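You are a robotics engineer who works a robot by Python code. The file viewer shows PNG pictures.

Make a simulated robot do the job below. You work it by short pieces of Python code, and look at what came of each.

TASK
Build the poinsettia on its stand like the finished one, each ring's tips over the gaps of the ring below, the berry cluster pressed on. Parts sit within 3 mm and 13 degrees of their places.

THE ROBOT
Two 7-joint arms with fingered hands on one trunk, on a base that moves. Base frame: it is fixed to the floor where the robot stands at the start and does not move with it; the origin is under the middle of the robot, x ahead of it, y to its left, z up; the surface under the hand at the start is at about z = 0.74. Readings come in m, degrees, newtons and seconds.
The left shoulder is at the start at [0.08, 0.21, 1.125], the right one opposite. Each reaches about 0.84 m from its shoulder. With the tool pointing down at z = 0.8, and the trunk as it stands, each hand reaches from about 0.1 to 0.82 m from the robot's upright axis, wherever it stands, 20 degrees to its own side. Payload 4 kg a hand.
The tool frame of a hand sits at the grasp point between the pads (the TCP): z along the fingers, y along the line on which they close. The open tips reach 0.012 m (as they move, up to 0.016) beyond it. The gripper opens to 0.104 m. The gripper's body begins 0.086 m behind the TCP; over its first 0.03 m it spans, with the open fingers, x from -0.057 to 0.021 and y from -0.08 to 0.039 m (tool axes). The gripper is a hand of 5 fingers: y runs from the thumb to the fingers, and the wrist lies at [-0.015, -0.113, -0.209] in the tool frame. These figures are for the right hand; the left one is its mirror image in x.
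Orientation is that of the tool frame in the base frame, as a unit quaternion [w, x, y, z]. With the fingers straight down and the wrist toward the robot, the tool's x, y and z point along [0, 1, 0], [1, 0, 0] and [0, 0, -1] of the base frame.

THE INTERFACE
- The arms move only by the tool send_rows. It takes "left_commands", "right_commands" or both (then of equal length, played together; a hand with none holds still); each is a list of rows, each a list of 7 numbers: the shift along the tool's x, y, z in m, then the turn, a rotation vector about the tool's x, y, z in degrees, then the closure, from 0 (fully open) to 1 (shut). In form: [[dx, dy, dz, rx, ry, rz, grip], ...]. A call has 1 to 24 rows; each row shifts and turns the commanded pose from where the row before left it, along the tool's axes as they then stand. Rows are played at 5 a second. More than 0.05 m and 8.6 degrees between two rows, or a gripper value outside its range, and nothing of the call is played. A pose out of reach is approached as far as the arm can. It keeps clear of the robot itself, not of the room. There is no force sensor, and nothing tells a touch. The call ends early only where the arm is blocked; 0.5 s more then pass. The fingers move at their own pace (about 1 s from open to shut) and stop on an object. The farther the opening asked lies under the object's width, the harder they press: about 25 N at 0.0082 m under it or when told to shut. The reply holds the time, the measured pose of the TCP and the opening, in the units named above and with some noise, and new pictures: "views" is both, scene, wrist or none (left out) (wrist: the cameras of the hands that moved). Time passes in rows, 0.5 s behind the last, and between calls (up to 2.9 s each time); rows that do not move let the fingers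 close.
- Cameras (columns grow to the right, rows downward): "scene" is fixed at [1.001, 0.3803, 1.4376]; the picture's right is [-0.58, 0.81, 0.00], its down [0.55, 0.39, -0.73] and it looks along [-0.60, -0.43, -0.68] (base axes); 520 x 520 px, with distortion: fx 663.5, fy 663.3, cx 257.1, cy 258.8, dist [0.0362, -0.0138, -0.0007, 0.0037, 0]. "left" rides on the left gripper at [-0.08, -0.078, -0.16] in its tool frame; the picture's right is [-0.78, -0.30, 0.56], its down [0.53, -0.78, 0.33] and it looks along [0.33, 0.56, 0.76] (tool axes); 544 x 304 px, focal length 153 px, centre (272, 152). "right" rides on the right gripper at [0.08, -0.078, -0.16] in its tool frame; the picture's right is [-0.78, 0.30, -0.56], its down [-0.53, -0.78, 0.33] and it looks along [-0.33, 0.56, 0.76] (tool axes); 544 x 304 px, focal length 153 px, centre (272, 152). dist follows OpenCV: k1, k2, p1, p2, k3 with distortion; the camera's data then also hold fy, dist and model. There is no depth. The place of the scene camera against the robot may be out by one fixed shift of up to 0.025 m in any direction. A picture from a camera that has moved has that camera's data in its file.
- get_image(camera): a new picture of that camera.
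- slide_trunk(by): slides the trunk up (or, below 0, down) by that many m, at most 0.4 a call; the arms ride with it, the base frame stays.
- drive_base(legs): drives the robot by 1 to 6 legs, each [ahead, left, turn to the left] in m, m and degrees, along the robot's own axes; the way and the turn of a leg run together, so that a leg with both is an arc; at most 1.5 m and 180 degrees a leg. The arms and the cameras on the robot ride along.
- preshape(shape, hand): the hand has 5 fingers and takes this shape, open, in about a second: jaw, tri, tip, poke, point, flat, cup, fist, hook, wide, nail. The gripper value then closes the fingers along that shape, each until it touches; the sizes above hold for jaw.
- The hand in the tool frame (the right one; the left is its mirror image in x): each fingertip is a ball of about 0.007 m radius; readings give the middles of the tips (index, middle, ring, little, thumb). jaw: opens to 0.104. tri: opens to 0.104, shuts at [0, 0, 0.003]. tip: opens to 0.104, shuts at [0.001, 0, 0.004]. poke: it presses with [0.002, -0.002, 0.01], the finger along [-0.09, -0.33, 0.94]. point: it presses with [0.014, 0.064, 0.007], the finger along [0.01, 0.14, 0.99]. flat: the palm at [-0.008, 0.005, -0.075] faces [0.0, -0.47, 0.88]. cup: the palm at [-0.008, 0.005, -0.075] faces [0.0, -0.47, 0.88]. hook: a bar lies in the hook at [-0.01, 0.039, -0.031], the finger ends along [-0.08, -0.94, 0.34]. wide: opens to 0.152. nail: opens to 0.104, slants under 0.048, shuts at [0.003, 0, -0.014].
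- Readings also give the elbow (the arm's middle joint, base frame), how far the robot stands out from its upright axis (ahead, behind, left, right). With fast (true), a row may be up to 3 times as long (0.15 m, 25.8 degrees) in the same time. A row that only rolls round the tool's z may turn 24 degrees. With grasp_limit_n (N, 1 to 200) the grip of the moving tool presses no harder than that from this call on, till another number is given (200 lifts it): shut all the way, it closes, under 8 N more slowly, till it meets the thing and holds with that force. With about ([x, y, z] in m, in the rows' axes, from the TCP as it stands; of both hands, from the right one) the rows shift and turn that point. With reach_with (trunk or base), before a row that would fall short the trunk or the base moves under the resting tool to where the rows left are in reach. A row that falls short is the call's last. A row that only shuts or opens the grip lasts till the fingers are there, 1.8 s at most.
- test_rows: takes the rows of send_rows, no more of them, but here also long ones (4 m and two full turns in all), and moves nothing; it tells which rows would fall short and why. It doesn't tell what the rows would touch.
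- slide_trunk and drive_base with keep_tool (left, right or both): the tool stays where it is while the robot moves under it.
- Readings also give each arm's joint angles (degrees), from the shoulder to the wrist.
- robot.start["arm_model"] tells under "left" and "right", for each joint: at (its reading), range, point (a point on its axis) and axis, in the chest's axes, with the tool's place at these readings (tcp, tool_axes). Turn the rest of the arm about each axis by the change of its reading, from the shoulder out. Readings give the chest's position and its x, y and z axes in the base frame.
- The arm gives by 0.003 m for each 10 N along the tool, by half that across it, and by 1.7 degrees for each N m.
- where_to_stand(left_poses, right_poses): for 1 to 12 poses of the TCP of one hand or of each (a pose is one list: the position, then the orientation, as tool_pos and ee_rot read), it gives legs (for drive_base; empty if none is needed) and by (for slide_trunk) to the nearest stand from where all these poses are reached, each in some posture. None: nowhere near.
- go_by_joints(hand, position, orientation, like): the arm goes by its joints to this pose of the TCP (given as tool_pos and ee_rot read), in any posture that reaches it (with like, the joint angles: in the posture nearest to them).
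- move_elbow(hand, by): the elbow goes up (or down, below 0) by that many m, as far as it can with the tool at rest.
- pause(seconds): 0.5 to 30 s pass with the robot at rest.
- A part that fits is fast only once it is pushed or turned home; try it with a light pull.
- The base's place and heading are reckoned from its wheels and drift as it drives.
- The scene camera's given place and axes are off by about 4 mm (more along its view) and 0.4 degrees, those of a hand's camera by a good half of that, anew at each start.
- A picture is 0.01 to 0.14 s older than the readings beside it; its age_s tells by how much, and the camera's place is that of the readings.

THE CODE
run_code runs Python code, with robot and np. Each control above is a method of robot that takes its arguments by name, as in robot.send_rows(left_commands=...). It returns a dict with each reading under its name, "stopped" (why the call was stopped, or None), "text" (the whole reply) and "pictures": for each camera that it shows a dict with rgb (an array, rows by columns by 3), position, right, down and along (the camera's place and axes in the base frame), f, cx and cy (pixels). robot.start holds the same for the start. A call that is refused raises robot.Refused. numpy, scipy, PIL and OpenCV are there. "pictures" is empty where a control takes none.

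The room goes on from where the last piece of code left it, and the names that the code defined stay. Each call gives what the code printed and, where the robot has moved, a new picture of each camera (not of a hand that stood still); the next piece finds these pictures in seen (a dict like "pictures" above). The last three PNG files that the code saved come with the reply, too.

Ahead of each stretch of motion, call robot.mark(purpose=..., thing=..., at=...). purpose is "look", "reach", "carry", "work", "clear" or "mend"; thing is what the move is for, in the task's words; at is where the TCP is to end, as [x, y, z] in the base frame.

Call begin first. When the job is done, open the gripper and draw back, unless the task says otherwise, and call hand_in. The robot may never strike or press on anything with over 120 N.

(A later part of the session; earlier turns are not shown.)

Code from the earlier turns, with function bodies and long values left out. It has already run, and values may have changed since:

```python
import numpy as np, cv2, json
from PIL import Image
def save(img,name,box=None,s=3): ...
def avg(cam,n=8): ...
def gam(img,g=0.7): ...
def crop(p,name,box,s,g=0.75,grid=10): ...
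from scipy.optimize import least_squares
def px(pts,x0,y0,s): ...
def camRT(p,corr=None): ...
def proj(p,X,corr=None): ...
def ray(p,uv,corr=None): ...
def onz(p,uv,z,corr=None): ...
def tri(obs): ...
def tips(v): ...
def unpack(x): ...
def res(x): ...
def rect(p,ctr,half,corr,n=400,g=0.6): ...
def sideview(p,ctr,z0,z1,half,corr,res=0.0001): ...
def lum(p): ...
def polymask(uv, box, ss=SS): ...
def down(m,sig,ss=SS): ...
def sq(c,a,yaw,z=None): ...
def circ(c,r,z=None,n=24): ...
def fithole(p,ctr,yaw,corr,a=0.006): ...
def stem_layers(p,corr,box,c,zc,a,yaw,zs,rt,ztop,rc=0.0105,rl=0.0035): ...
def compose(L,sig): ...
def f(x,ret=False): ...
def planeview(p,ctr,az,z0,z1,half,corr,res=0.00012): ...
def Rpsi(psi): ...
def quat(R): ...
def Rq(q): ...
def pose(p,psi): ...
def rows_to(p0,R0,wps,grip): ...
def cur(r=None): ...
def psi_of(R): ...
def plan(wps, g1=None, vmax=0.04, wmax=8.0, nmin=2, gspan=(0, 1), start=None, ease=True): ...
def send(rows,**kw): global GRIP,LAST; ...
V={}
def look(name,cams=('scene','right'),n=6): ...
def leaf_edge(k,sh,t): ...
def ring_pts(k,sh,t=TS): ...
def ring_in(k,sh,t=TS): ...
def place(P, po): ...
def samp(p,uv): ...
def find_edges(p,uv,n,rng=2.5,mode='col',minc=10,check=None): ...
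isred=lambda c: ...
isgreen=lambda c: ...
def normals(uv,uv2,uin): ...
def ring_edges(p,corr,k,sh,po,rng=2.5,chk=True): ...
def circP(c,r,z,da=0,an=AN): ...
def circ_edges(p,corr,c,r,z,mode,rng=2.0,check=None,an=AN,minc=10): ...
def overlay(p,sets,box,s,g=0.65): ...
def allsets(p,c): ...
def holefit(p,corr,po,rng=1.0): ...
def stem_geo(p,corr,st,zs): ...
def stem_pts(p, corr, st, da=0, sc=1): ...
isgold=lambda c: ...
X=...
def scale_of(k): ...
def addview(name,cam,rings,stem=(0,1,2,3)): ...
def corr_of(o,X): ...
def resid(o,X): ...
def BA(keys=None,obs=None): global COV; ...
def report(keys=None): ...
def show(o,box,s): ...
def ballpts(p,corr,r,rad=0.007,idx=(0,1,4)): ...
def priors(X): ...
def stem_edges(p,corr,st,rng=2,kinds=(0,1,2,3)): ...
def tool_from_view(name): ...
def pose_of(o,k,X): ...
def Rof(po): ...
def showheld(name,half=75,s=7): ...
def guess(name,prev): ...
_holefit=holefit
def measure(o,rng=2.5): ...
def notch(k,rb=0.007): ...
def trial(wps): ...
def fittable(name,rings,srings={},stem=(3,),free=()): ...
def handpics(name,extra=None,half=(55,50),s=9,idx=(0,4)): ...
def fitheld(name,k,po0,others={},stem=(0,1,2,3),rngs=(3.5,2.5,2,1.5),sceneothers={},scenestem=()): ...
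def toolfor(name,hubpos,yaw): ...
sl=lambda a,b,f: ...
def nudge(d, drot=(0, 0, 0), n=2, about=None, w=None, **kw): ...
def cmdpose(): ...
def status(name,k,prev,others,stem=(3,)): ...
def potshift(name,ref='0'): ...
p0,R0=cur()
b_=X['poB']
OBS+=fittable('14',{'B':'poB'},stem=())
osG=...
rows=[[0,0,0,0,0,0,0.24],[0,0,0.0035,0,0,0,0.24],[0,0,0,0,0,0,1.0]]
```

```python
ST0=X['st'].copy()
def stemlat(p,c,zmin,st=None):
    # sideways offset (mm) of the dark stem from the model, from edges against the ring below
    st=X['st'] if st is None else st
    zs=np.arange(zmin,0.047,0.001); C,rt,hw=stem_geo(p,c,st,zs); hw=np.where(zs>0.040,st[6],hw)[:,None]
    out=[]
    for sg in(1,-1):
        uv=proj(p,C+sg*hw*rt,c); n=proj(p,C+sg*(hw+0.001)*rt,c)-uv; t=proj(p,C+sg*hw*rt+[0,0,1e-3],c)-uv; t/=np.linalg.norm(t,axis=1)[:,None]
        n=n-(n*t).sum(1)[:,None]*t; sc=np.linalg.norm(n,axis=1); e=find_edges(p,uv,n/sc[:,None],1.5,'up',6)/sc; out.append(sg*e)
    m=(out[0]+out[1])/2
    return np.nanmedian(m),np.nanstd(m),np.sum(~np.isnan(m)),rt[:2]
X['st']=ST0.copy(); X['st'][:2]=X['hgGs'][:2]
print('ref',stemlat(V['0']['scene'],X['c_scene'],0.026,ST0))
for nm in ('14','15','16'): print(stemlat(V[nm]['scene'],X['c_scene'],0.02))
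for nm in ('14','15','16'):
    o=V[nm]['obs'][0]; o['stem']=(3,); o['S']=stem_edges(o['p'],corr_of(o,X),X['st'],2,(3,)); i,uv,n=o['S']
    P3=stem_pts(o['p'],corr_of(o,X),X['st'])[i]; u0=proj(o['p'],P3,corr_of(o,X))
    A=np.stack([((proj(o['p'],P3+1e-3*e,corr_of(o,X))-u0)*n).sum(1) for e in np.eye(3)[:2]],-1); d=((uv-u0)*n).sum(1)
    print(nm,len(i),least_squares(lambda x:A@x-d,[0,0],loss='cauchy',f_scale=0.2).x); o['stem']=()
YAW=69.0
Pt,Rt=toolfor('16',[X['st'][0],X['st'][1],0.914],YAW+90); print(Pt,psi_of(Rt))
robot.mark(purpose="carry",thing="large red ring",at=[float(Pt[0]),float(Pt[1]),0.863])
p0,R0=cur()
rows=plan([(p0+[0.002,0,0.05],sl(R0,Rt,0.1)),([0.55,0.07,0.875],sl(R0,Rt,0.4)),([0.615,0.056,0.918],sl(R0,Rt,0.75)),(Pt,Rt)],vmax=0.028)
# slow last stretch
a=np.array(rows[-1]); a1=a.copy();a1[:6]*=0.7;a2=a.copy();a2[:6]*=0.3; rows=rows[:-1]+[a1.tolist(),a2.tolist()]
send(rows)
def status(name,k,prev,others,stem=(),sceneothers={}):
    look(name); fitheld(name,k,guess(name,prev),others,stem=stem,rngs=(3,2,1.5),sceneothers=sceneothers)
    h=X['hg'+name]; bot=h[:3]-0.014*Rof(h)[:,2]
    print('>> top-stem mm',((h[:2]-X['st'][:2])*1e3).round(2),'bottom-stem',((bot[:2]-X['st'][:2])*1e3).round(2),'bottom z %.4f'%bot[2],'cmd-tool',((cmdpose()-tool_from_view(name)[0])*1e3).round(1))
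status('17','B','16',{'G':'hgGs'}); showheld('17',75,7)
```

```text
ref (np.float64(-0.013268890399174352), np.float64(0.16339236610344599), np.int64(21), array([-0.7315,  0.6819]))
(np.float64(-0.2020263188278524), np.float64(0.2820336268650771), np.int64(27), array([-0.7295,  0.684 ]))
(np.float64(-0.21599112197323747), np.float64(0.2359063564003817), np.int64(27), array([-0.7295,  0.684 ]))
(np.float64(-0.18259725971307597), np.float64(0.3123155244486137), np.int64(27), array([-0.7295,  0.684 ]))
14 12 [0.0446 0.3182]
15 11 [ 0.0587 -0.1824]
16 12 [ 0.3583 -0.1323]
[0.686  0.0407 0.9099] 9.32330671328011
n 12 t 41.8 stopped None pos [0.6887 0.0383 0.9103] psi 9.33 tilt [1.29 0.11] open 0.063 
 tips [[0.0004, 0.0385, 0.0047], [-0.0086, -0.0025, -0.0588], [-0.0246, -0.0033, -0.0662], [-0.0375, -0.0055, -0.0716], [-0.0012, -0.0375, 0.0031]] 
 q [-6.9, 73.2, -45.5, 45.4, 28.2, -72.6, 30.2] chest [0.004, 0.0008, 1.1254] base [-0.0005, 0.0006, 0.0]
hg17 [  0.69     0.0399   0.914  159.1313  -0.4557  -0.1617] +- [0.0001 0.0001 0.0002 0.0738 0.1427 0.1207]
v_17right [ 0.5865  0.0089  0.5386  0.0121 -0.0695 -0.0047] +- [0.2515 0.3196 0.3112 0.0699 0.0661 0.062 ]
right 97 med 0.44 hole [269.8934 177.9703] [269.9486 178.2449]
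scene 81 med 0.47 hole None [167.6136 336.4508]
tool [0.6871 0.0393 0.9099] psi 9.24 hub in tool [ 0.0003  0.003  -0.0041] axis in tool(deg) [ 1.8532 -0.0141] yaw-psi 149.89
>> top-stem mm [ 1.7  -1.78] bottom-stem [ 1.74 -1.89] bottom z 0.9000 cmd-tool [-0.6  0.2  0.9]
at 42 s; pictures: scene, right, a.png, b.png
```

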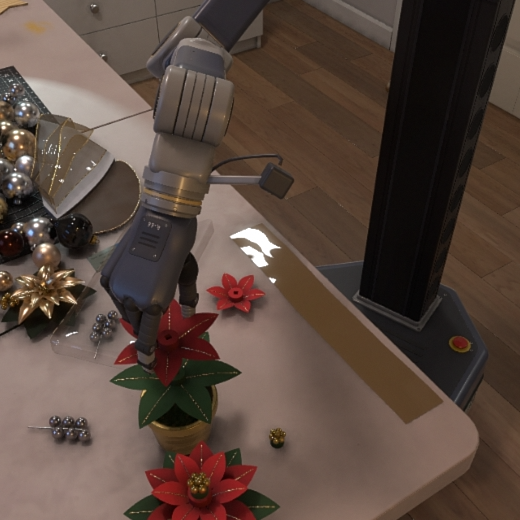

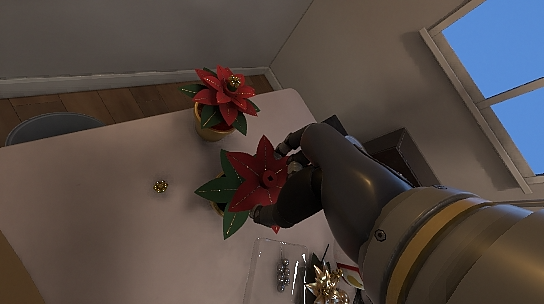

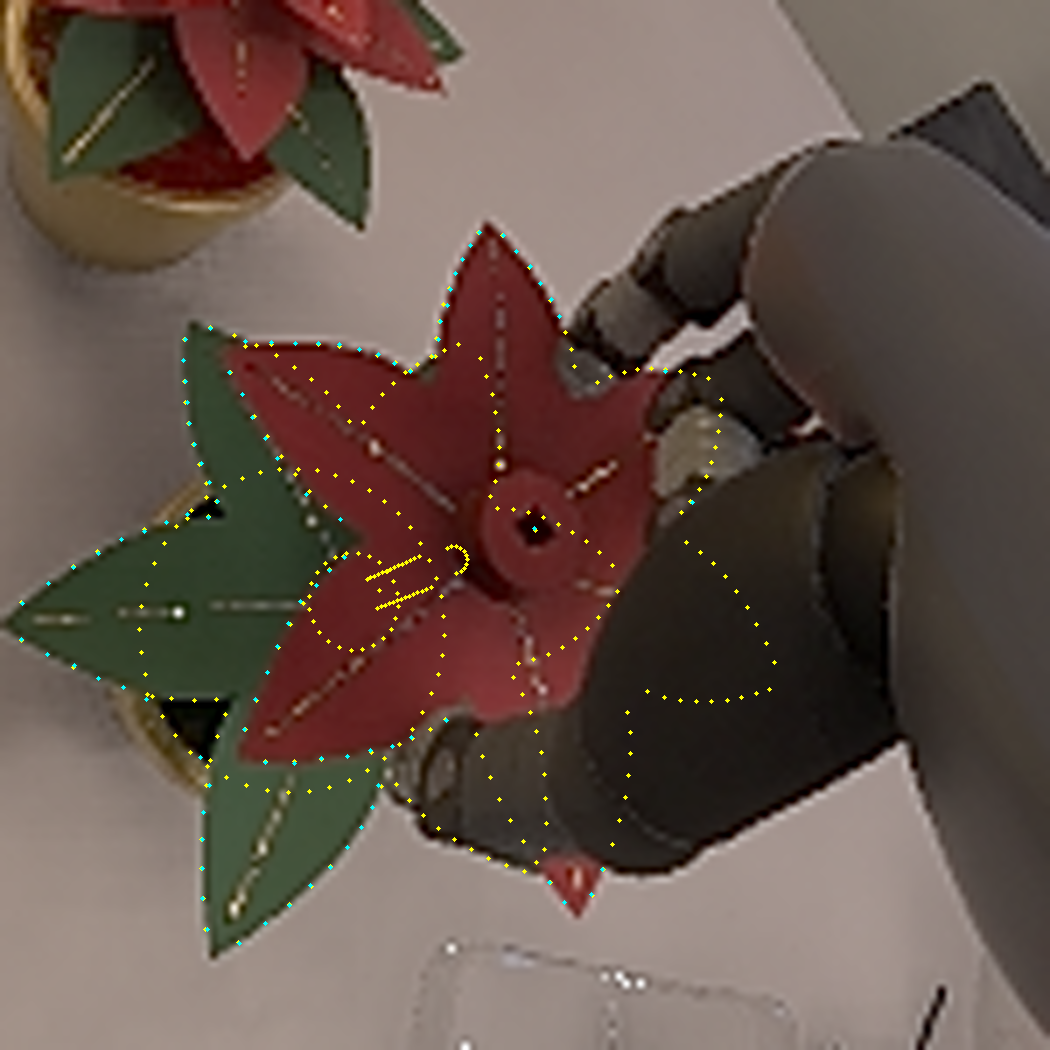

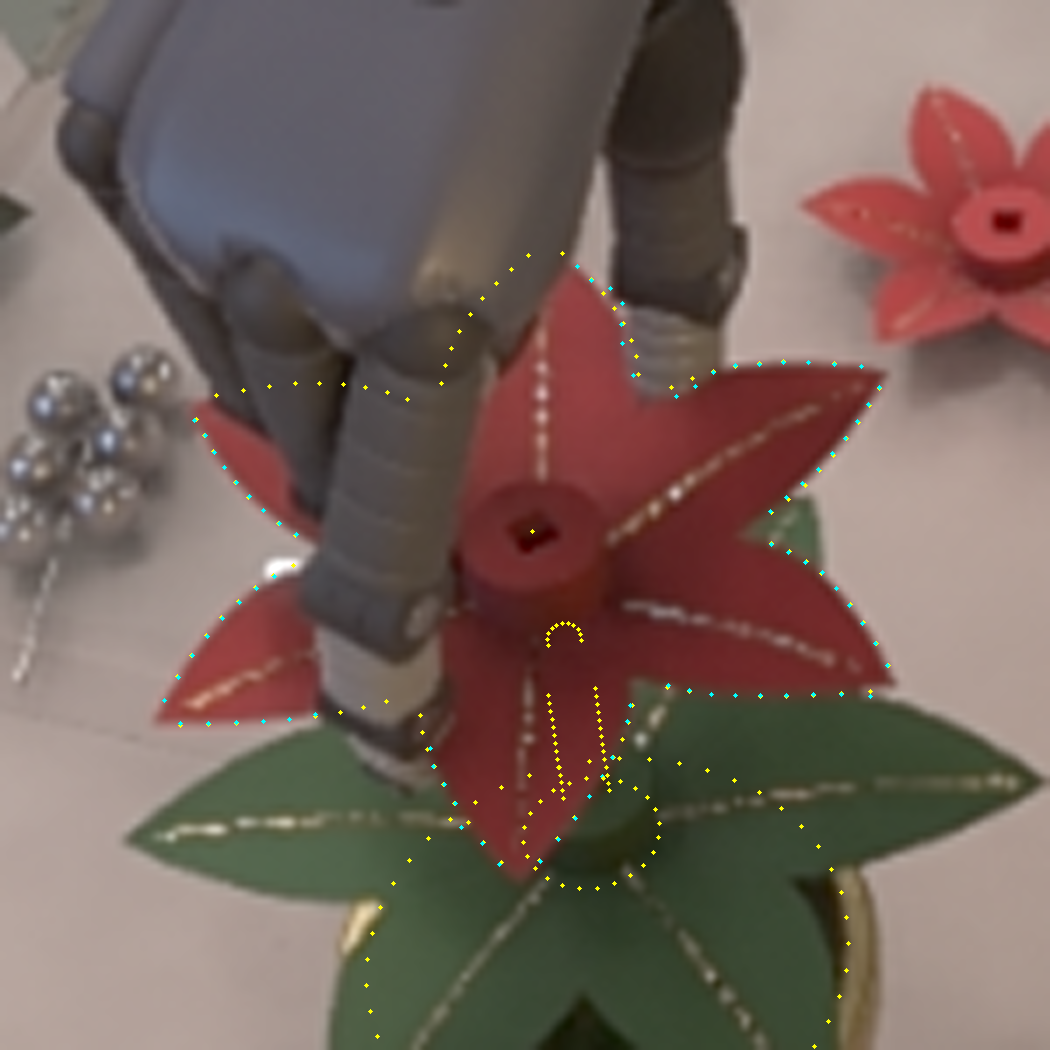

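```python
X['st'][:2]=X['hgGs'][:2]+np.array([0.000146,-0.000137])
send(nudge([-0.0007,0.0013,-0.006],drot=(0.3,0.1,0),about=V['17']['hub']+[0,0,0.014],w=[1,1,0.5]))
status('18','B','17',{'G':'hgGs'})
```

```text
n 3 t 42.6 stopped None pos [0.6861 0.0405 0.9045] psi 9.33 tilt [1.68 0.38] open 0.063 
 tips [[0.0004, 0.0385, 0.0047], [-0.0086, -0.0025, -0.0588], [-0.0246, -0.0033, -0.0662], [-0.0375, -0.0055, -0.0716], [-0.0012, -0.0375, 0.0031]] 
 q [-6.8, 72.4, -45.5, 46.0, 28.0, -72.4, 30.7] chest [0.004, 0.0008, 1.1254] base [-0.0005, 0.0006, 0.0]
hg18 [  0.6874   0.0417   0.9079 159.025   -0.0969   0.1266] +- [0.0001 0.0001 0.0002 0.0714 0.142  0.1222]
v_18right [-0.615  -0.2409  0.2731  0.0089 -0.0771 -0.0134] +- [0.2534 0.3152 0.3152 0.0699 0.0677 0.0625]
right 96 med 0.31 hole [269.9654 178.0725] [269.9537 178.2765]
scene 77 med 0.55 hole None [171.0837 339.4024]
tool [0.6846 0.041  0.9036] psi 9.23 hub in tool [ 0.0003  0.0028 -0.0043] axis in tool(deg) [ 1.9441 -0.0308] yaw-psi 149.80
>> top-stem mm [-1.1   0.14] bottom-stem [-1.13  0.12] bottom z 0.8939 cmd-tool [ 0.7 -0.1  1.1]
at 43 s; pictures: scene, right
```

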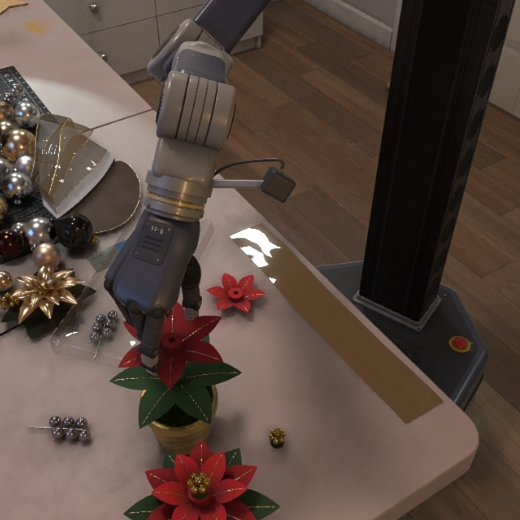

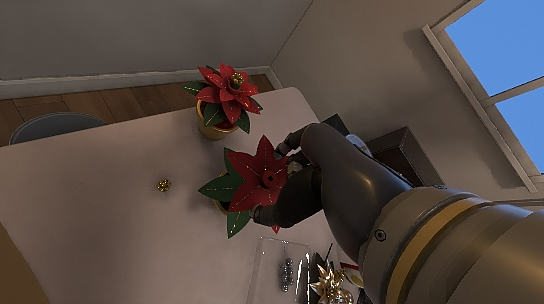

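```python
rows=nudge([0.0009,-0.0003,-0.002],n=1)+nudge([0,-0.0001,-0.0087],w=[1,1,0.8])
send(rows)
status('19','B','18',{'G':'hgGs'})
def ringshift(name,k='G',key='hgGs'):
    o=dict(view=name,cam='scene',rings={k:key},stem=(),p=V[name]['scene'],nohole='GBS'); measure(o,2); i,uv,n=o['E'][k]; c=X['c_scene']
    P3=place(ring_pts(k,X['sh'+k])[i],X[key]); u0=proj(o['p'],P3,c)
    A=np.stack([((proj(o['p'],P3+1e-3*e,c)-u0)*n).sum(1) for e in np.eye(3)[:2]],-1); d=((uv-u0)*n).sum(1)
    return least_squares(lambda x:A@x-d,[0,0],loss='cauchy',f_scale=0.15).x,len(i)
for nm in ('16','17','18','19'): print(nm,ringshift(nm))
```

```text
n 4 t 43.7 stopped None pos [0.6865 0.0398 0.8921] psi 9.33 tilt [1.68 0.38] open 0.063 
 tips [[0.0004, 0.0385, 0.0047], [-0.0086, -0.0025, -0.0588], [-0.0246, -0.0033, -0.0662], [-0.0375, -0.0055, -0.0716], [-0.0012, -0.0375, 0.0031]] 
 q [-6.3, 71.8, -47.6, 45.6, 29.1, -70.8, 31.4] chest [0.004, 0.0008, 1.1255] base [-0.0005, 0.0006, 0.0]
hg19 [  0.6879   0.0412   0.8964 159.0368   0.0853   0.252 ] +- [0.0001 0.0001 0.0002 0.0742 0.1392 0.1239]
v_19right [ 0.3958 -0.4156  0.637   0.0037 -0.0353 -0.0137] +- [0.2563 0.3035 0.3139 0.0708 0.0697 0.0642]
right 89 med 0.42 hole [269.858  177.9235] [269.9657 178.2752]
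scene 81 med 0.47 hole None [171.3866 346.5025]
tool [0.6851 0.0406 0.8922] psi 9.23 hub in tool [ 0.0003  0.0029 -0.0043] axis in tool(deg) [1.6848 0.1185] yaw-psi 149.80
>> top-stem mm [-0.54 -0.31] bottom-stem [-0.6  -0.29] bottom z 0.8824 cmd-tool [ 1.2 -0.   1.9]
16 (array([0.01  , 0.0196]), 94)
17 (array([ 0.0252, -0.0072]), 62)
18 (array([-0.0345, -0.0287]), 54)
19 (array([-0.0616, -0.0249]), 50)
at 44 s; pictures: scene, right
```

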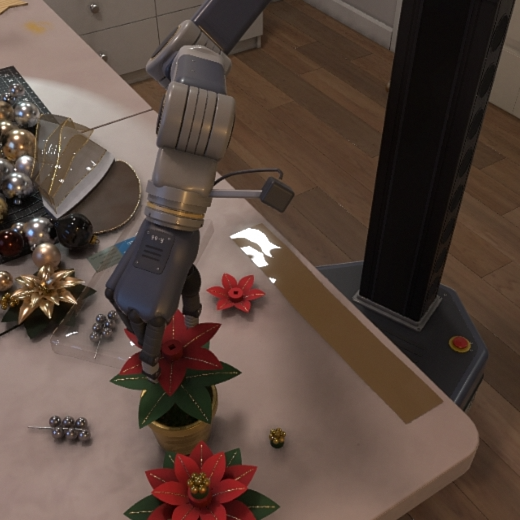

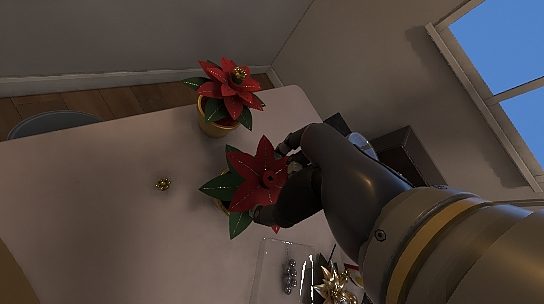

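```python
send(nudge([0.0005,0.0002,-0.002],n=1)+nudge([0,0,-0.005],n=2))
status('20','B','19',{'G':'hgGs'}); print(ringshift('20'))
```

```text
n 3 t 44.5 stopped None pos [0.6859 0.0402 0.8869] psi 9.33 tilt [1.68 0.38] open 0.063 
 tips [[0.0004, 0.0385, 0.0047], [-0.0086, -0.0025, -0.0588], [-0.0246, -0.0033, -0.0662], [-0.0375, -0.0055, -0.0716], [-0.0012, -0.0375, 0.0031]] 
 q [-6.4, 71.1, -47.7, 45.2, 28.8, -69.9, 31.5] chest [0.004, 0.0008, 1.1255] base [-0.0005, 0.0006, 0.0]
Traceback (most recent call last):
  File "code42", line 30, in status
    look(name); fitheld(name,k,guess(name,prev),others,stem=stem,rngs=(3,2,1.5),sceneothers=sceneothers)
                ~~~~~~~^^^^^^^^^^^^^^^^^^^^^^^^^^^^^^^^^^^^^^^^^^^^^^^^^^^^^^^^^^^^^^^^^^^^^^^^^^^^^^^^^
  File "code28", line 11, in fitheld
    for o in os_: measure(o,rng)
                  ~~~~~~~^^^^^^^
  File "code25", line 10, in measure
    h=holefit(o['p'],c,po)
  File "code16", line 13, in holefit
    s=least_squares(f,[off[0]+1e-2,off[1]+1e-2,1.0],bounds=([-4,-4,.8],[4,4,1.25]),max_nfev=15); off=s.x[:2]; f(s.x)
ValueError: Initial guess is outside of provided bounds
at 45 s; pictures: scene, right
```

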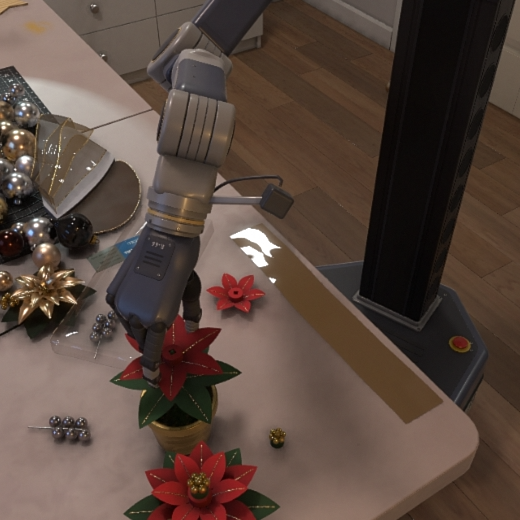

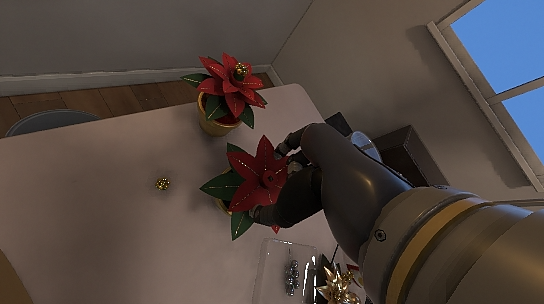

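```python
def holefit(p,corr,po):
    try: return _holefit(p,corr,po)
    except ValueError: return None
status('20','B','19',{'G':'hgGs'}); print(ringshift('20')); showheld('20',60,8)
```

```text
hg20 [  0.6884   0.0415   0.889  158.9792   0.1605   0.3004] +- [0.0001 0.0001 0.0002 0.0733 0.1451 0.1285]
v_20right [-1.0187 -0.3574  1.5767 -0.0006 -0.072  -0.0167] +- [0.2584 0.2948 0.3012 0.0708 0.0709 0.0635]
right 88 med 0.32 hole [270.0569 178.1874] [269.9512 178.2192]
scene 79 med 0.55 hole None [171.8896 351.3934]
tool [0.6855 0.0409 0.8849] psi 9.21 hub in tool [ 0.0003  0.003  -0.0041] axis in tool(deg) [1.6306 0.0668] yaw-psi 149.77
>> top-stem mm [-0.02 -0.04] bottom-stem [-0.09 -0.  ] bottom z 0.8750 cmd-tool [ 1.  -0.1  2.2]
(array([-0.0404, -0.0153]), 51)
at 45 s; pictures: scene, a.png, b.png
```

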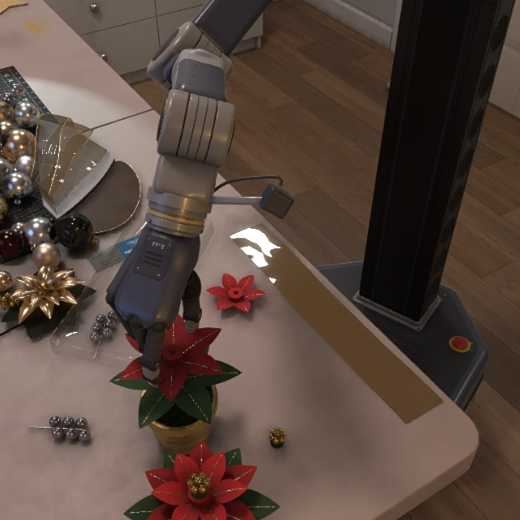

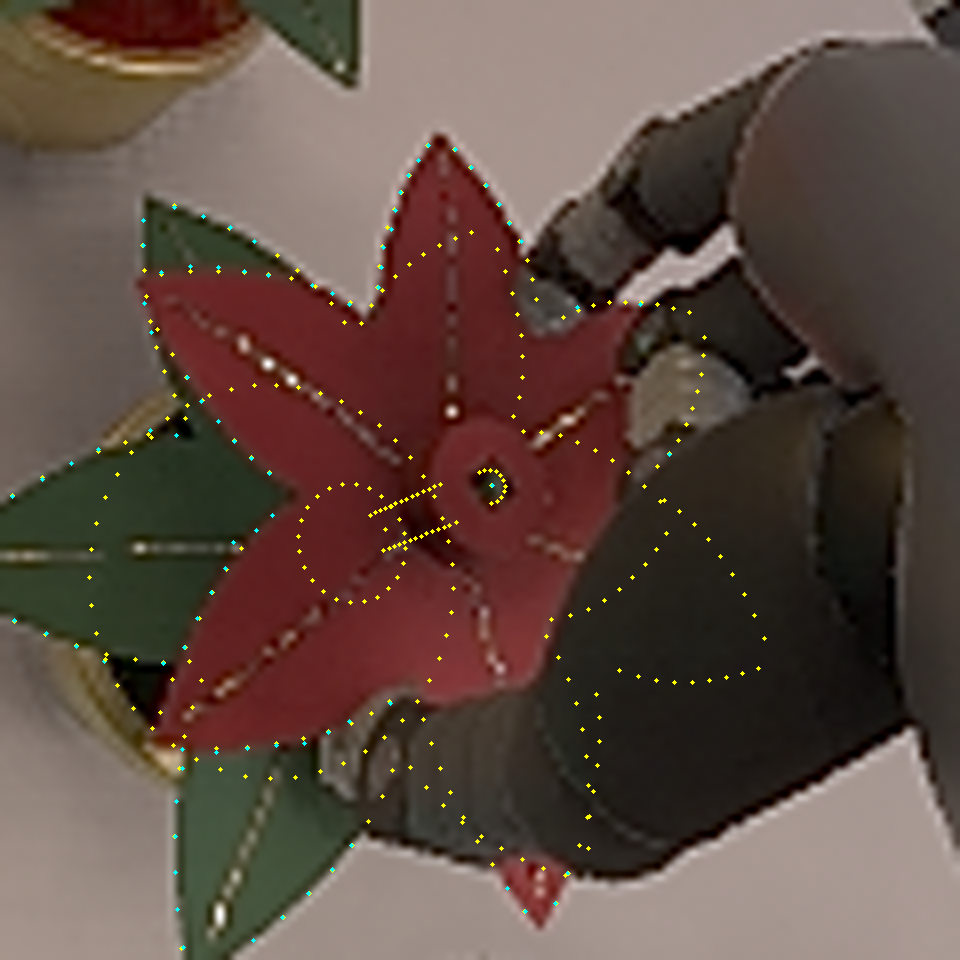

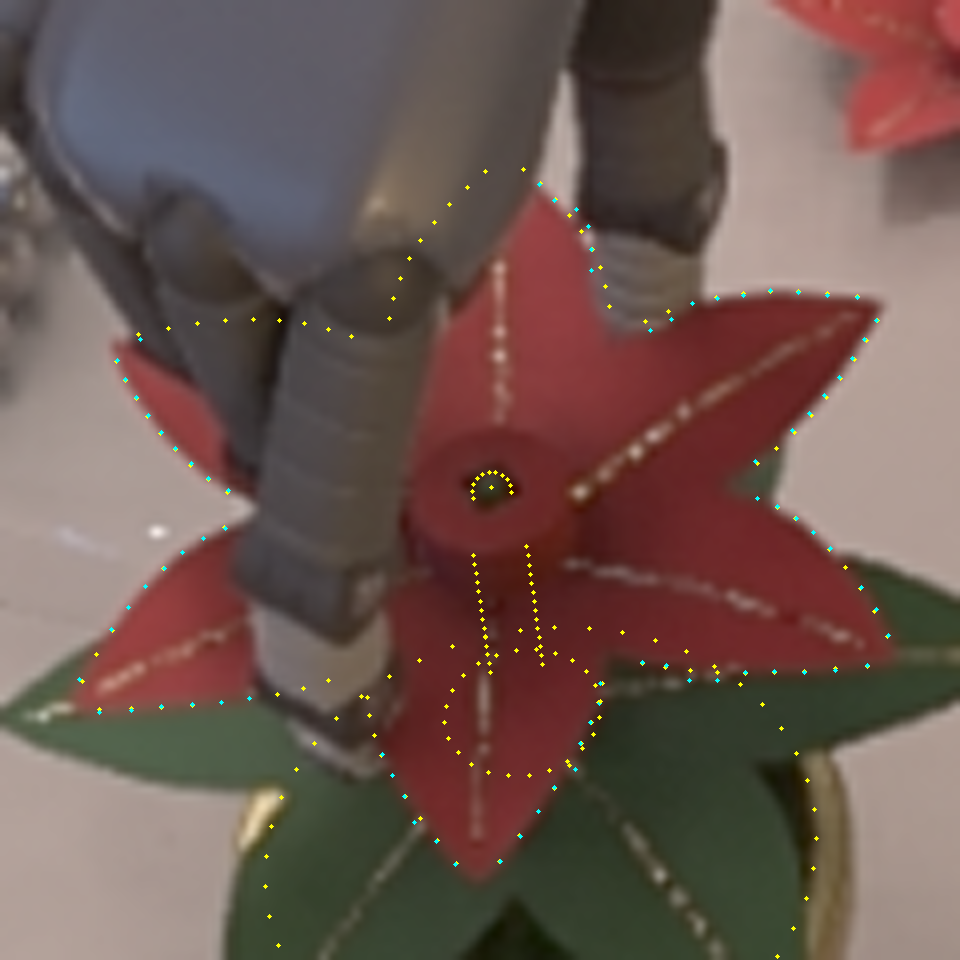

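```python
send(nudge([0.0002,-0.0002,-0.0213],w=[0.8,1,1,1,0.5]))
status('21','B','20',{'G':'hgGs'}); print(ringshift('21'))
```

```text
n 5 t 45.9 stopped None pos [0.6866 0.0402 0.8655] psi 9.33 tilt [1.75 0.47] open 0.063 
 tips [[0.0004, 0.0385, 0.0047], [-0.0086, -0.0025, -0.0588], [-0.0246, -0.0033, -0.0662], [-0.0375, -0.0055, -0.0716], [0.0003, -0.0394, 0.0023]] 
 q [-6.6, 69.3, -47.9, 44.1, 28.0, -67.5, 31.5] chest [0.0038, 0.001, 1.1255] base [-0.0005, 0.0006, 0.0]
hg21 [  0.6889   0.0414   0.8685 158.8172  -0.1591   0.1131] +- [0.0001 0.0001 0.0002 0.0753 0.1524 0.1356]
v_21right [-0.3346  0.1702  0.6036 -0.0079 -0.0158 -0.0236] +- [0.2533 0.2729 0.2762 0.0709 0.0719 0.0638]
right 90 med 0.34 hole [270.4086 178.6664] [269.8369 178.3283]
scene 77 med 0.58 hole None [173.2147 363.5191]
tool [0.6863 0.0406 0.8641] psi 9.17 hub in tool [ 0.0005  0.0027 -0.0044] axis in tool(deg) [ 1.9012 -0.0715] yaw-psi 149.65
>> top-stem mm [ 0.41 -0.17] bottom-stem [ 0.39 -0.21] bottom z 0.8545 cmd-tool [ 0.7 -0.4  1.6]
(array([ 0.1333, -0.0641]), 41)
at 46 s; pictures: scene, right
```

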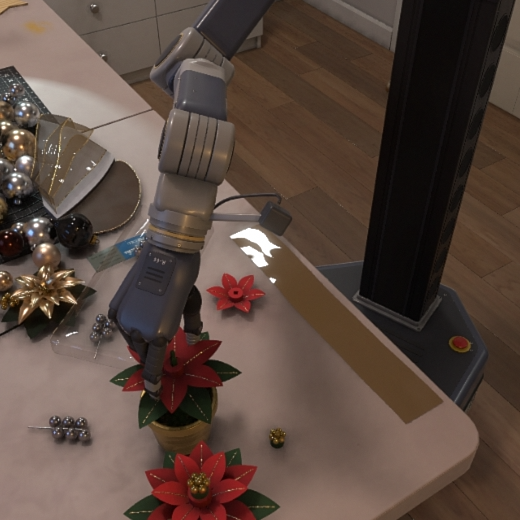

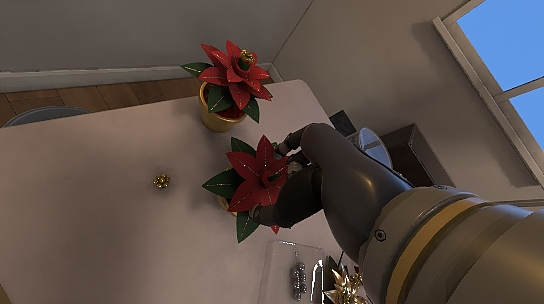

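```python
p0,R0=cur(); s_=X['poS']
robot.mark(purpose="clear",thing="large red ring",at=[float(p0[0]),float(p0[1]),0.915])
GRIP=0.17; rows=[[0,0,0,0,0,0,GRIP]]+nudge([0,0,0.05],w=[0.5,1,1.2])
send(rows)
robot.mark(purpose="reach",thing="small red ring",at=[float(s_[0]),float(s_[1]),0.752])
rows=plan([([0.60,0.008,0.922],Rpsi(16)),([0.495,-0.031,0.85],Rpsi(26)),([s_[0],s_[1],0.773],Rpsi(s_[3]-90))],g1=0.3)
send(rows)
look('22')
OBS+=fittable('22',{'S':'poS'},stem=())
handpics('22',place(ring_pts('S',X['shS']),np.r_[s_,0,0]),(60,60),8)
X['hgBs']=X['hg21'].copy(); X['hgBs'][2]-=0.001
osB=[dict(view='22',cam='right',rings={'G':'hgGs','B':'hgBs','S':'poS'},stem=(),p=V['22']['right'],nohole='GB'),dict(view='22',cam='scene',rings={'G':'hgGs','B':'hgBs'},stem=(),p=V['22']['scene'],nohole='GB')]
for rng in (2.5,2,1.5):
    for o in osB: measure(o,rng)
    BA(['hgGs','hgBs','v_22right'],osB)
report(['hgGs','hgBs','v_22right']); print(stemlat(V['22']['scene'],X['c_scene'],0.036))
Image.fromarray(show(osB[1],(105,320,250,460),7)).save('c.png')
```

```text
n 4 t 48.1 stopped None pos [0.6859 0.0398 0.9168] psi 9.33 tilt [1.68 0.38] open 0.0897 
 tips [[0.0005, 0.0496, 0.0043], [-0.0084, -0.0043, -0.0481], [-0.0251, -0.0072, -0.0551], [-0.0363, -0.0075, -0.0614], [-0.0002, -0.0512, 0.0029]] 
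 q [-6.8, 73.8, -45.9, 45.6, 29.1, -73.2, 30.5] chest [0.0041, 0.0008, 1.1255] base [-0.0005, 0.0006, 0.0]
n 9 t 50.3 stopped None pos [ 0.4758 -0.0393  0.7701] psi 29.74 tilt [-0.07 -0.35] open 0.0731 
 tips [[0.0006, 0.042, 0.0038], [-0.0084, -0.0043, -0.0481], [-0.0245, -0.0078, -0.056], [-0.0363, -0.0075, -0.0614], [0.0004, -0.0435, 0.0021]] 
 q [33.6, 28.9, -68.1, 101.4, 20.4, -74.1, 12.3] chest [0.0032, 0.0012, 1.1235] base [-0.0005, 0.0006, 0.0]
v_22right [-0.285  -0.2193  0.6073  0.0118  0.0031 -0.0006] +- [0.2762 0.2815 0.4373 0.072  0.072  0.0699]
[(87, np.float64(0.33))]
tool [ 0.4741 -0.0396  0.7694] psi 29.74
S in tool [0.0021 0.001  0.0164] yaw-psi 90.29
hgGs [ 0.6887  0.042   0.8537 69.7475 -0.0137 -0.056 ] +- [0.0002 0.0002 0.0003 0.0681 0.098  0.1176]
hgBs [  0.6892   0.0416   0.8679 158.462    0.1479   0.045 ] +- [0.0002 0.0002 0.0003 0.065  0.0992 0.0964]
v_22right [-0.3273 -0.1597  0.642   0.0206  0.0219  0.0328] +- [0.2493 0.2593 0.3712 0.0653 0.0623 0.0341]
(np.float64(-0.28833611528857006), np.float64(0.13847733371778373), np.int64(12), array([-0.7298,  0.6837]))
at 50 s; pictures: scene, right, a.png, b.png, c.png
```

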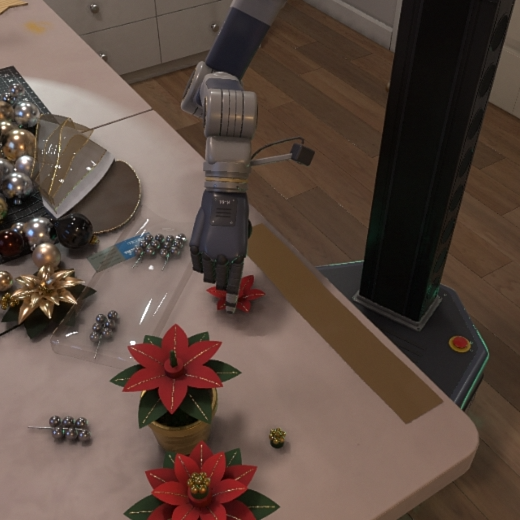

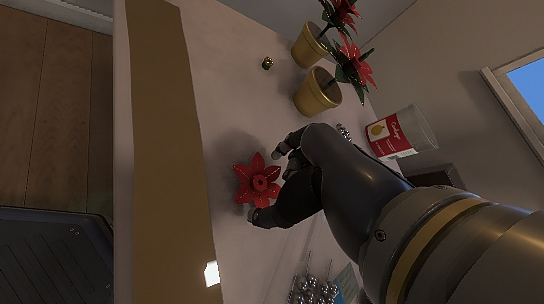

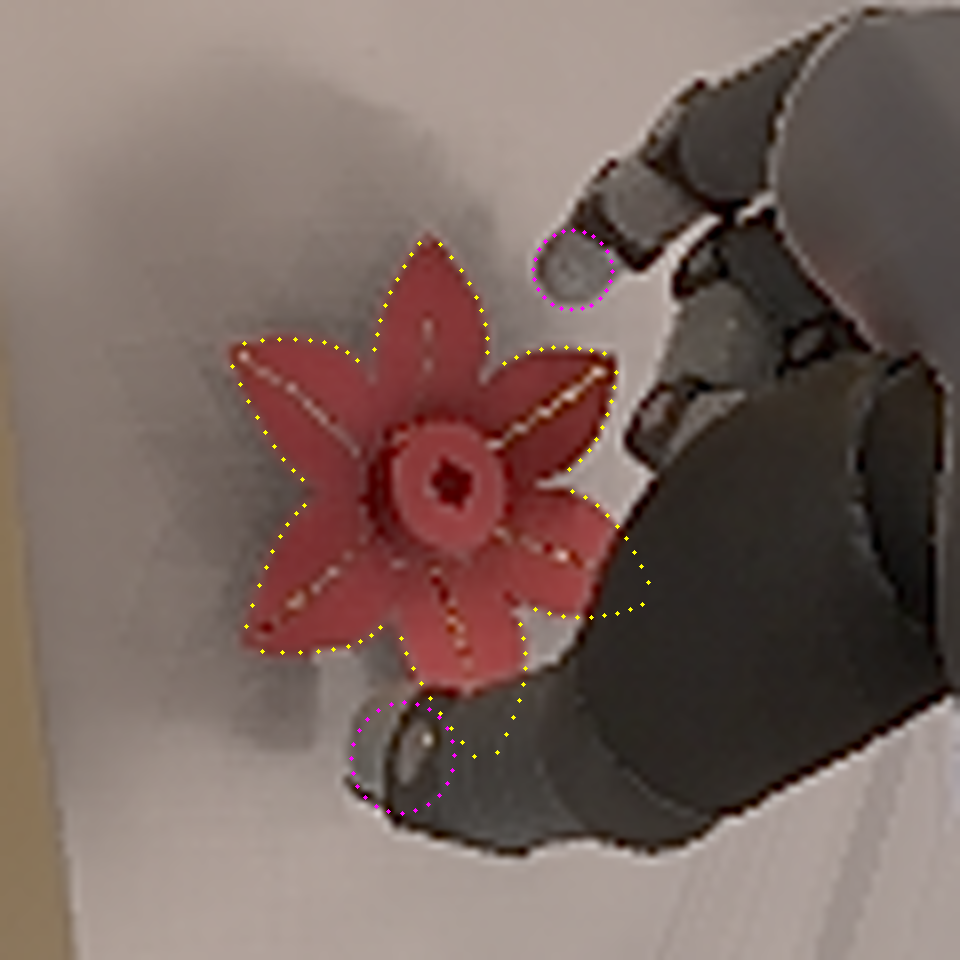

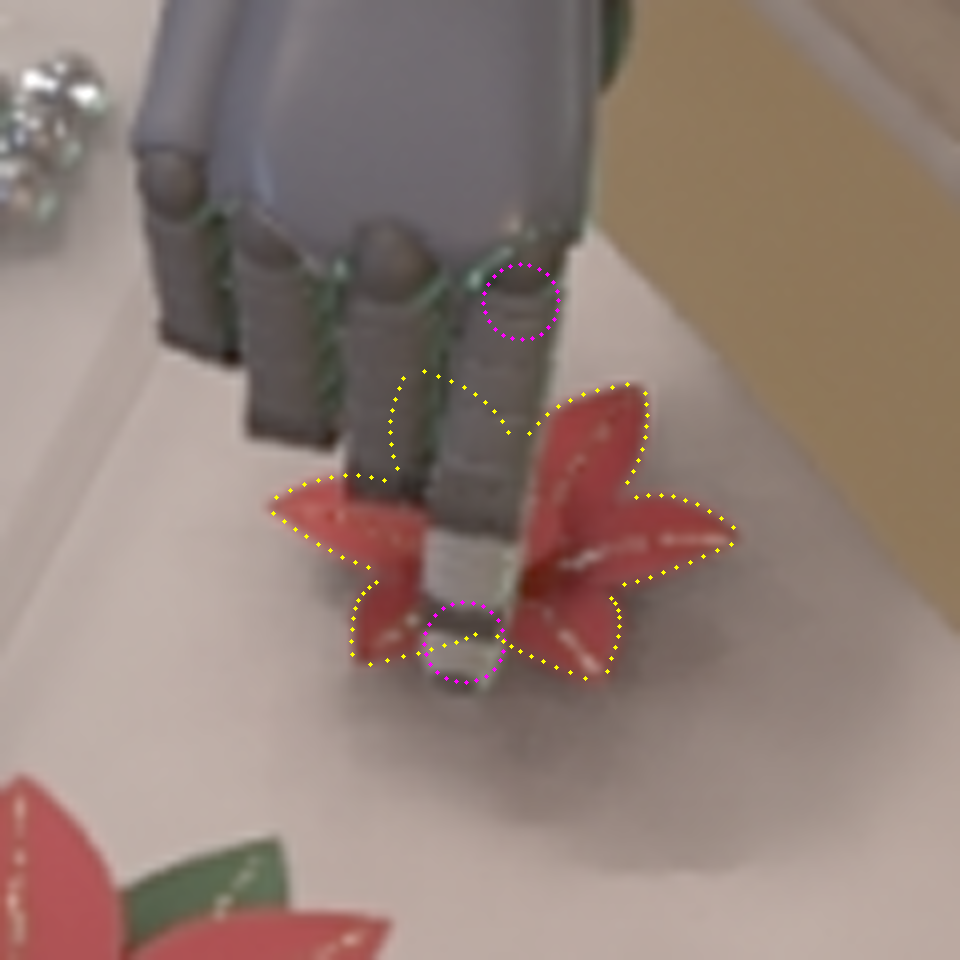

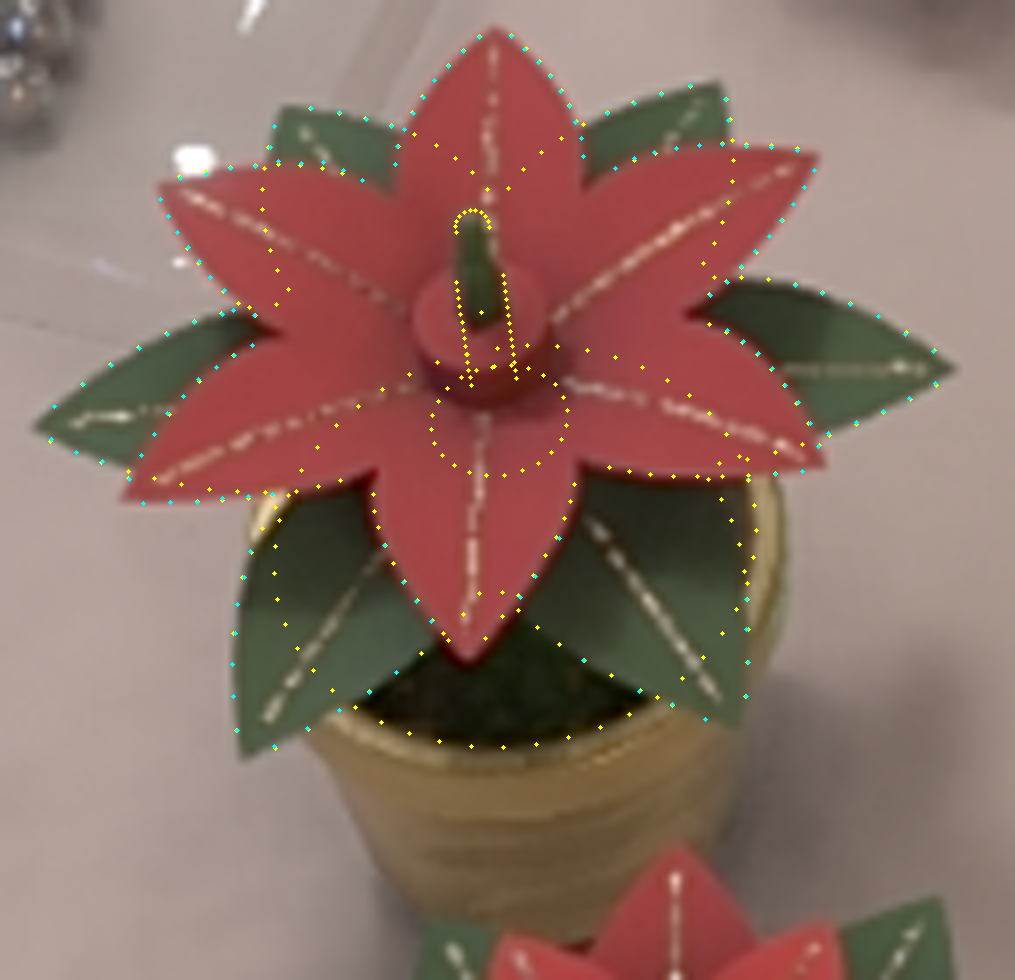

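```python
robot.mark(purpose="reach",thing="small red ring",at=[float(s_[0]),float(s_[1]),0.7515])
rows=[[0.0008,0,0.010,0,0,0,0.32],[0.0003,0,0.006,0,0,0,0.34],[0,0,0.0025,0,0,0,0.35],[0,0,0,0,0,0,1.0]]
send(rows,grasp_limit_n=8)
look('23'); fitheld('23','S',np.r_[X['poS'],0,0],{'G':'hgGs','B':'hgBs'},stem=()); showheld('23',55,8)
```

```text
n 4 t 52.9 stopped None pos [ 0.4751 -0.0365  0.7542] psi 29.74 tilt [-0.07 -0.35] open 0.0495 
 tips [[0.0001, 0.0305, 0.0026], [-0.0088, -0.004, -0.0495], [-0.0247, -0.0066, -0.0572], [-0.0361, -0.0084, -0.0642], [0.0003, -0.0334, 0.0027]] 
 q [34.0, 27.0, -69.1, 99.7, 18.8, -71.5, 11.7] chest [0.0032, 0.0012, 1.1234] base [-0.0005, 0.0006, 0.0]
hg23 [  0.4747  -0.0356   0.7544 119.6591   0.0734  -0.3029] +- [0.0002 0.0002 0.0003 0.1198 0.2325 0.2116]
v_23right [ 0.0455  0.2606  0.3842 -0.0156  0.0379 -0.0249] +- [0.2732 0.3407 0.375  0.0581 0.0547 0.0367]
right 167 med 0.4 hole [268.1458 179.8792] [268.0406 179.8548]
scene 67 med 0.34 hole None [236.0059 292.4118]
tool [ 0.4737 -0.0366  0.7536] psi 29.63 hub in tool [ 0.0004  0.0014 -0.0008] axis in tool(deg) [-0.2252 -0.1796] yaw-psi 90.03
at 53 s; pictures: scene, right, a.png, b.png
```

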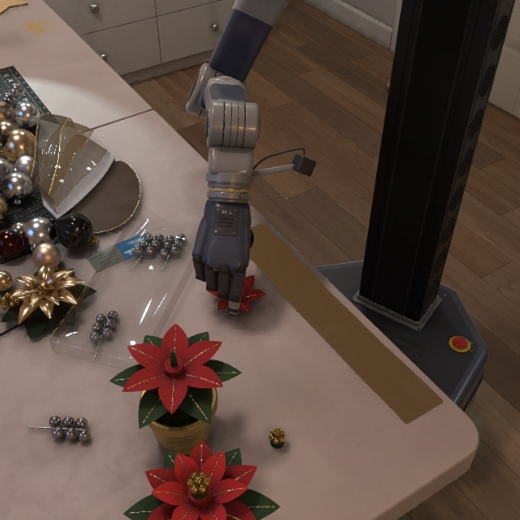

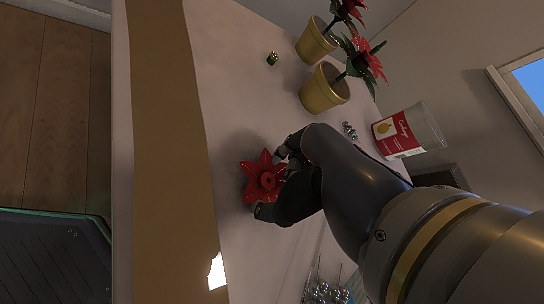

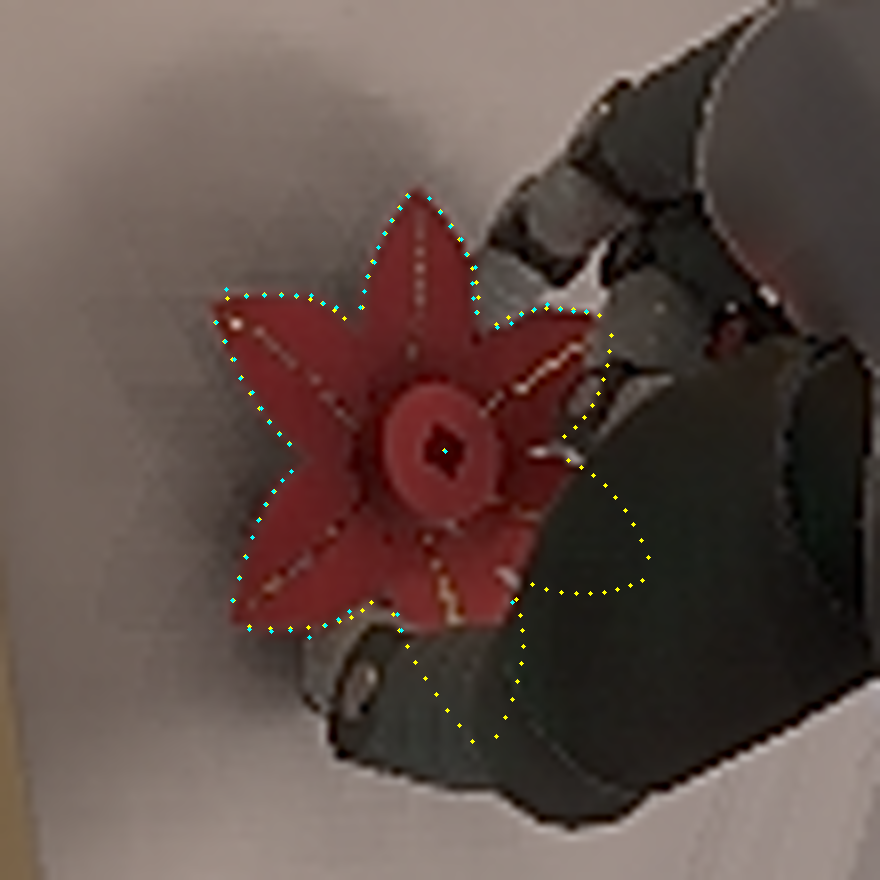

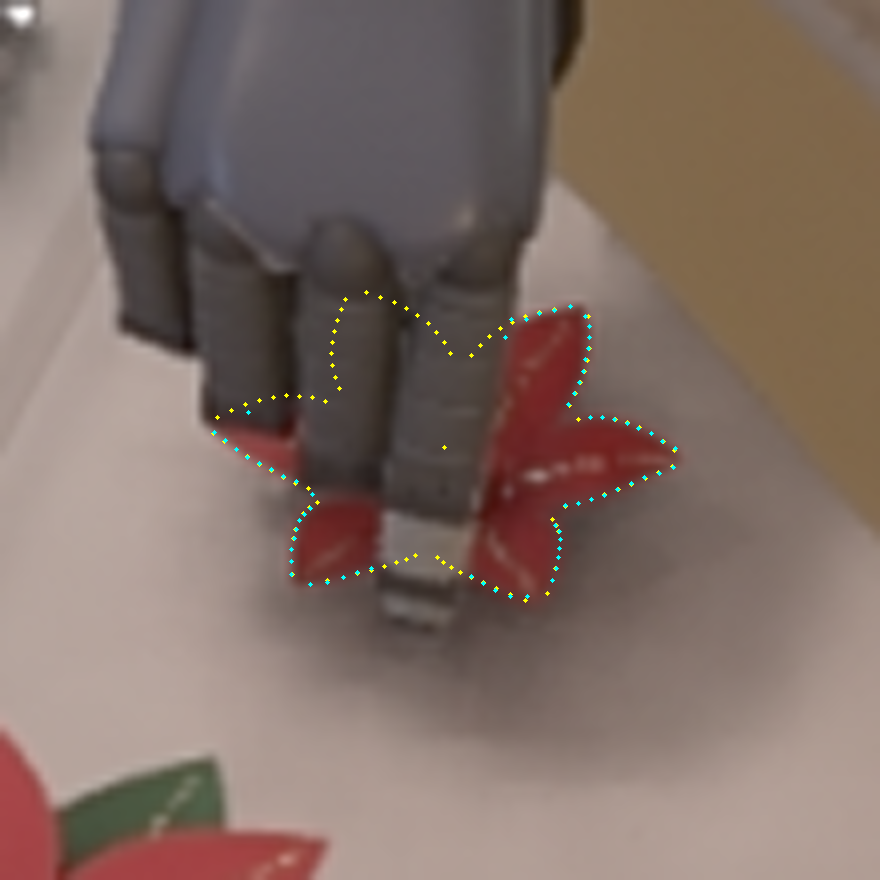

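```python
os2=osB+[V['23']['obs'][0]]+[dict(view='23',cam='scene',rings={'G':'hgGs','B':'hgBs','S':'hg23'},stem=(),p=V['23']['scene'],nohole='GBS')]
for o in os2: o['nohole']='GB' if o['cam']=='right' else 'GBS'; measure(o,1.5)
BA(['hgGs','hgBs','v_22right','v_23right','hg23'],os2); report(['hgGs','hgBs'])
X['st'][:2]=(X['hgGs'][:2]+X['hgBs'][:2])/2; X['st'][2]=X['hgGs'][2]-0.0141
l=stemlat(V['23']['scene'],X['c_scene'],0.036); print(l); X['st'][:2]+=l[0]*1e-3*l[3]; print(X['st'])
Pt,Rt=toolfor('23',[X['st'][0],X['st'][1],0.9135],YAW); print(Pt,psi_of(Rt))
robot.mark(purpose="carry",thing="small red ring",at=[float(Pt[0]),float(Pt[1]),0.881])
p0,R0=cur()
rows=plan([(p0+[0.004,0.002,0.05],sl(R0,Rt,0.1)),([0.525,-0.018,0.875],sl(R0,Rt,0.35)),([0.61,0.014,0.92],sl(R0,Rt,0.72)),(Pt,Rt)],vmax=0.03)
a=np.array(rows[-1]); a1=a.copy();a1[:6]*=0.7;a2=a.copy();a2[:6]*=0.3; rows=rows[:-1]+[a1.tolist(),a2.tolist()]
send(rows)
status('24','S','23',{'G':'hgGs','B':'hgBs'}); showheld('24',65,8)
```

```text
hgGs [ 0.6887  0.0419  0.8537 69.7503 -0.0161 -0.0075] +- [0.0001 0.0001 0.0002 0.0477 0.0684 0.0798]
hgBs [  0.6892   0.0416   0.8679 158.4488   0.2038   0.0187] +- [0.0001 0.0001 0.0002 0.0471 0.073  0.0694]
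(np.float64(0.10048596799042592), np.float64(0.14998184679378407), np.int64(12), array([-0.7301,  0.6833]))
[ 0.6889  0.0418  0.8396  0.0486  0.0056 69.5425  0.0026  0.0109  0.0397 -0.0322]
[0.6875 0.042  0.9127] -21.02934922463273
n 12 t 55.9 stopped None pos [0.6886 0.0405 0.9113] psi -20.94 tilt [-0.14  0.6 ] open 0.0473 
 tips [[0.0001, 0.0305, 0.0026], [-0.0089, -0.0028, -0.0591], [-0.0258, -0.0032, -0.0648], [-0.0378, -0.0049, -0.0707], [0.0004, -0.032, 0.0031]] 
 q [-18.5, 79.0, -44.9, 30.5, 13.0, -82.5, 59.8] chest [0.0026, 0.002, 1.1251] base [-0.0005, 0.0006, 0.0]
hg24 [ 0.6898  0.0424  0.9134 69.2774 -0.6269  0.5901] +- [0.0001 0.0001 0.0002 0.1674 0.3622 0.2872]
v_24right [-0.2928  0.1727 -0.3348 -0.034  -0.0454  0.0055] +- [0.2829 0.298  0.3179 0.069  0.0682 0.0605]
right 138 med 0.45 hole [268.3715 179.3823] [268.3142 179.3717]
scene 37 med 0.69 hole None [169.563 337.779]
tool [0.6878 0.0427 0.9123] psi -21.04 hub in tool [ 0.0004  0.002  -0.001 ] axis in tool(deg) [ 0.3647 -0.1188] yaw-psi 90.31
>> top-stem mm [0.94 0.54] bottom-stem [0.8  0.38] bottom z 0.8994 cmd-tool [-0.7  0.7 -2. ]
at 56 s; pictures: scene, right, a.png, b.png
```

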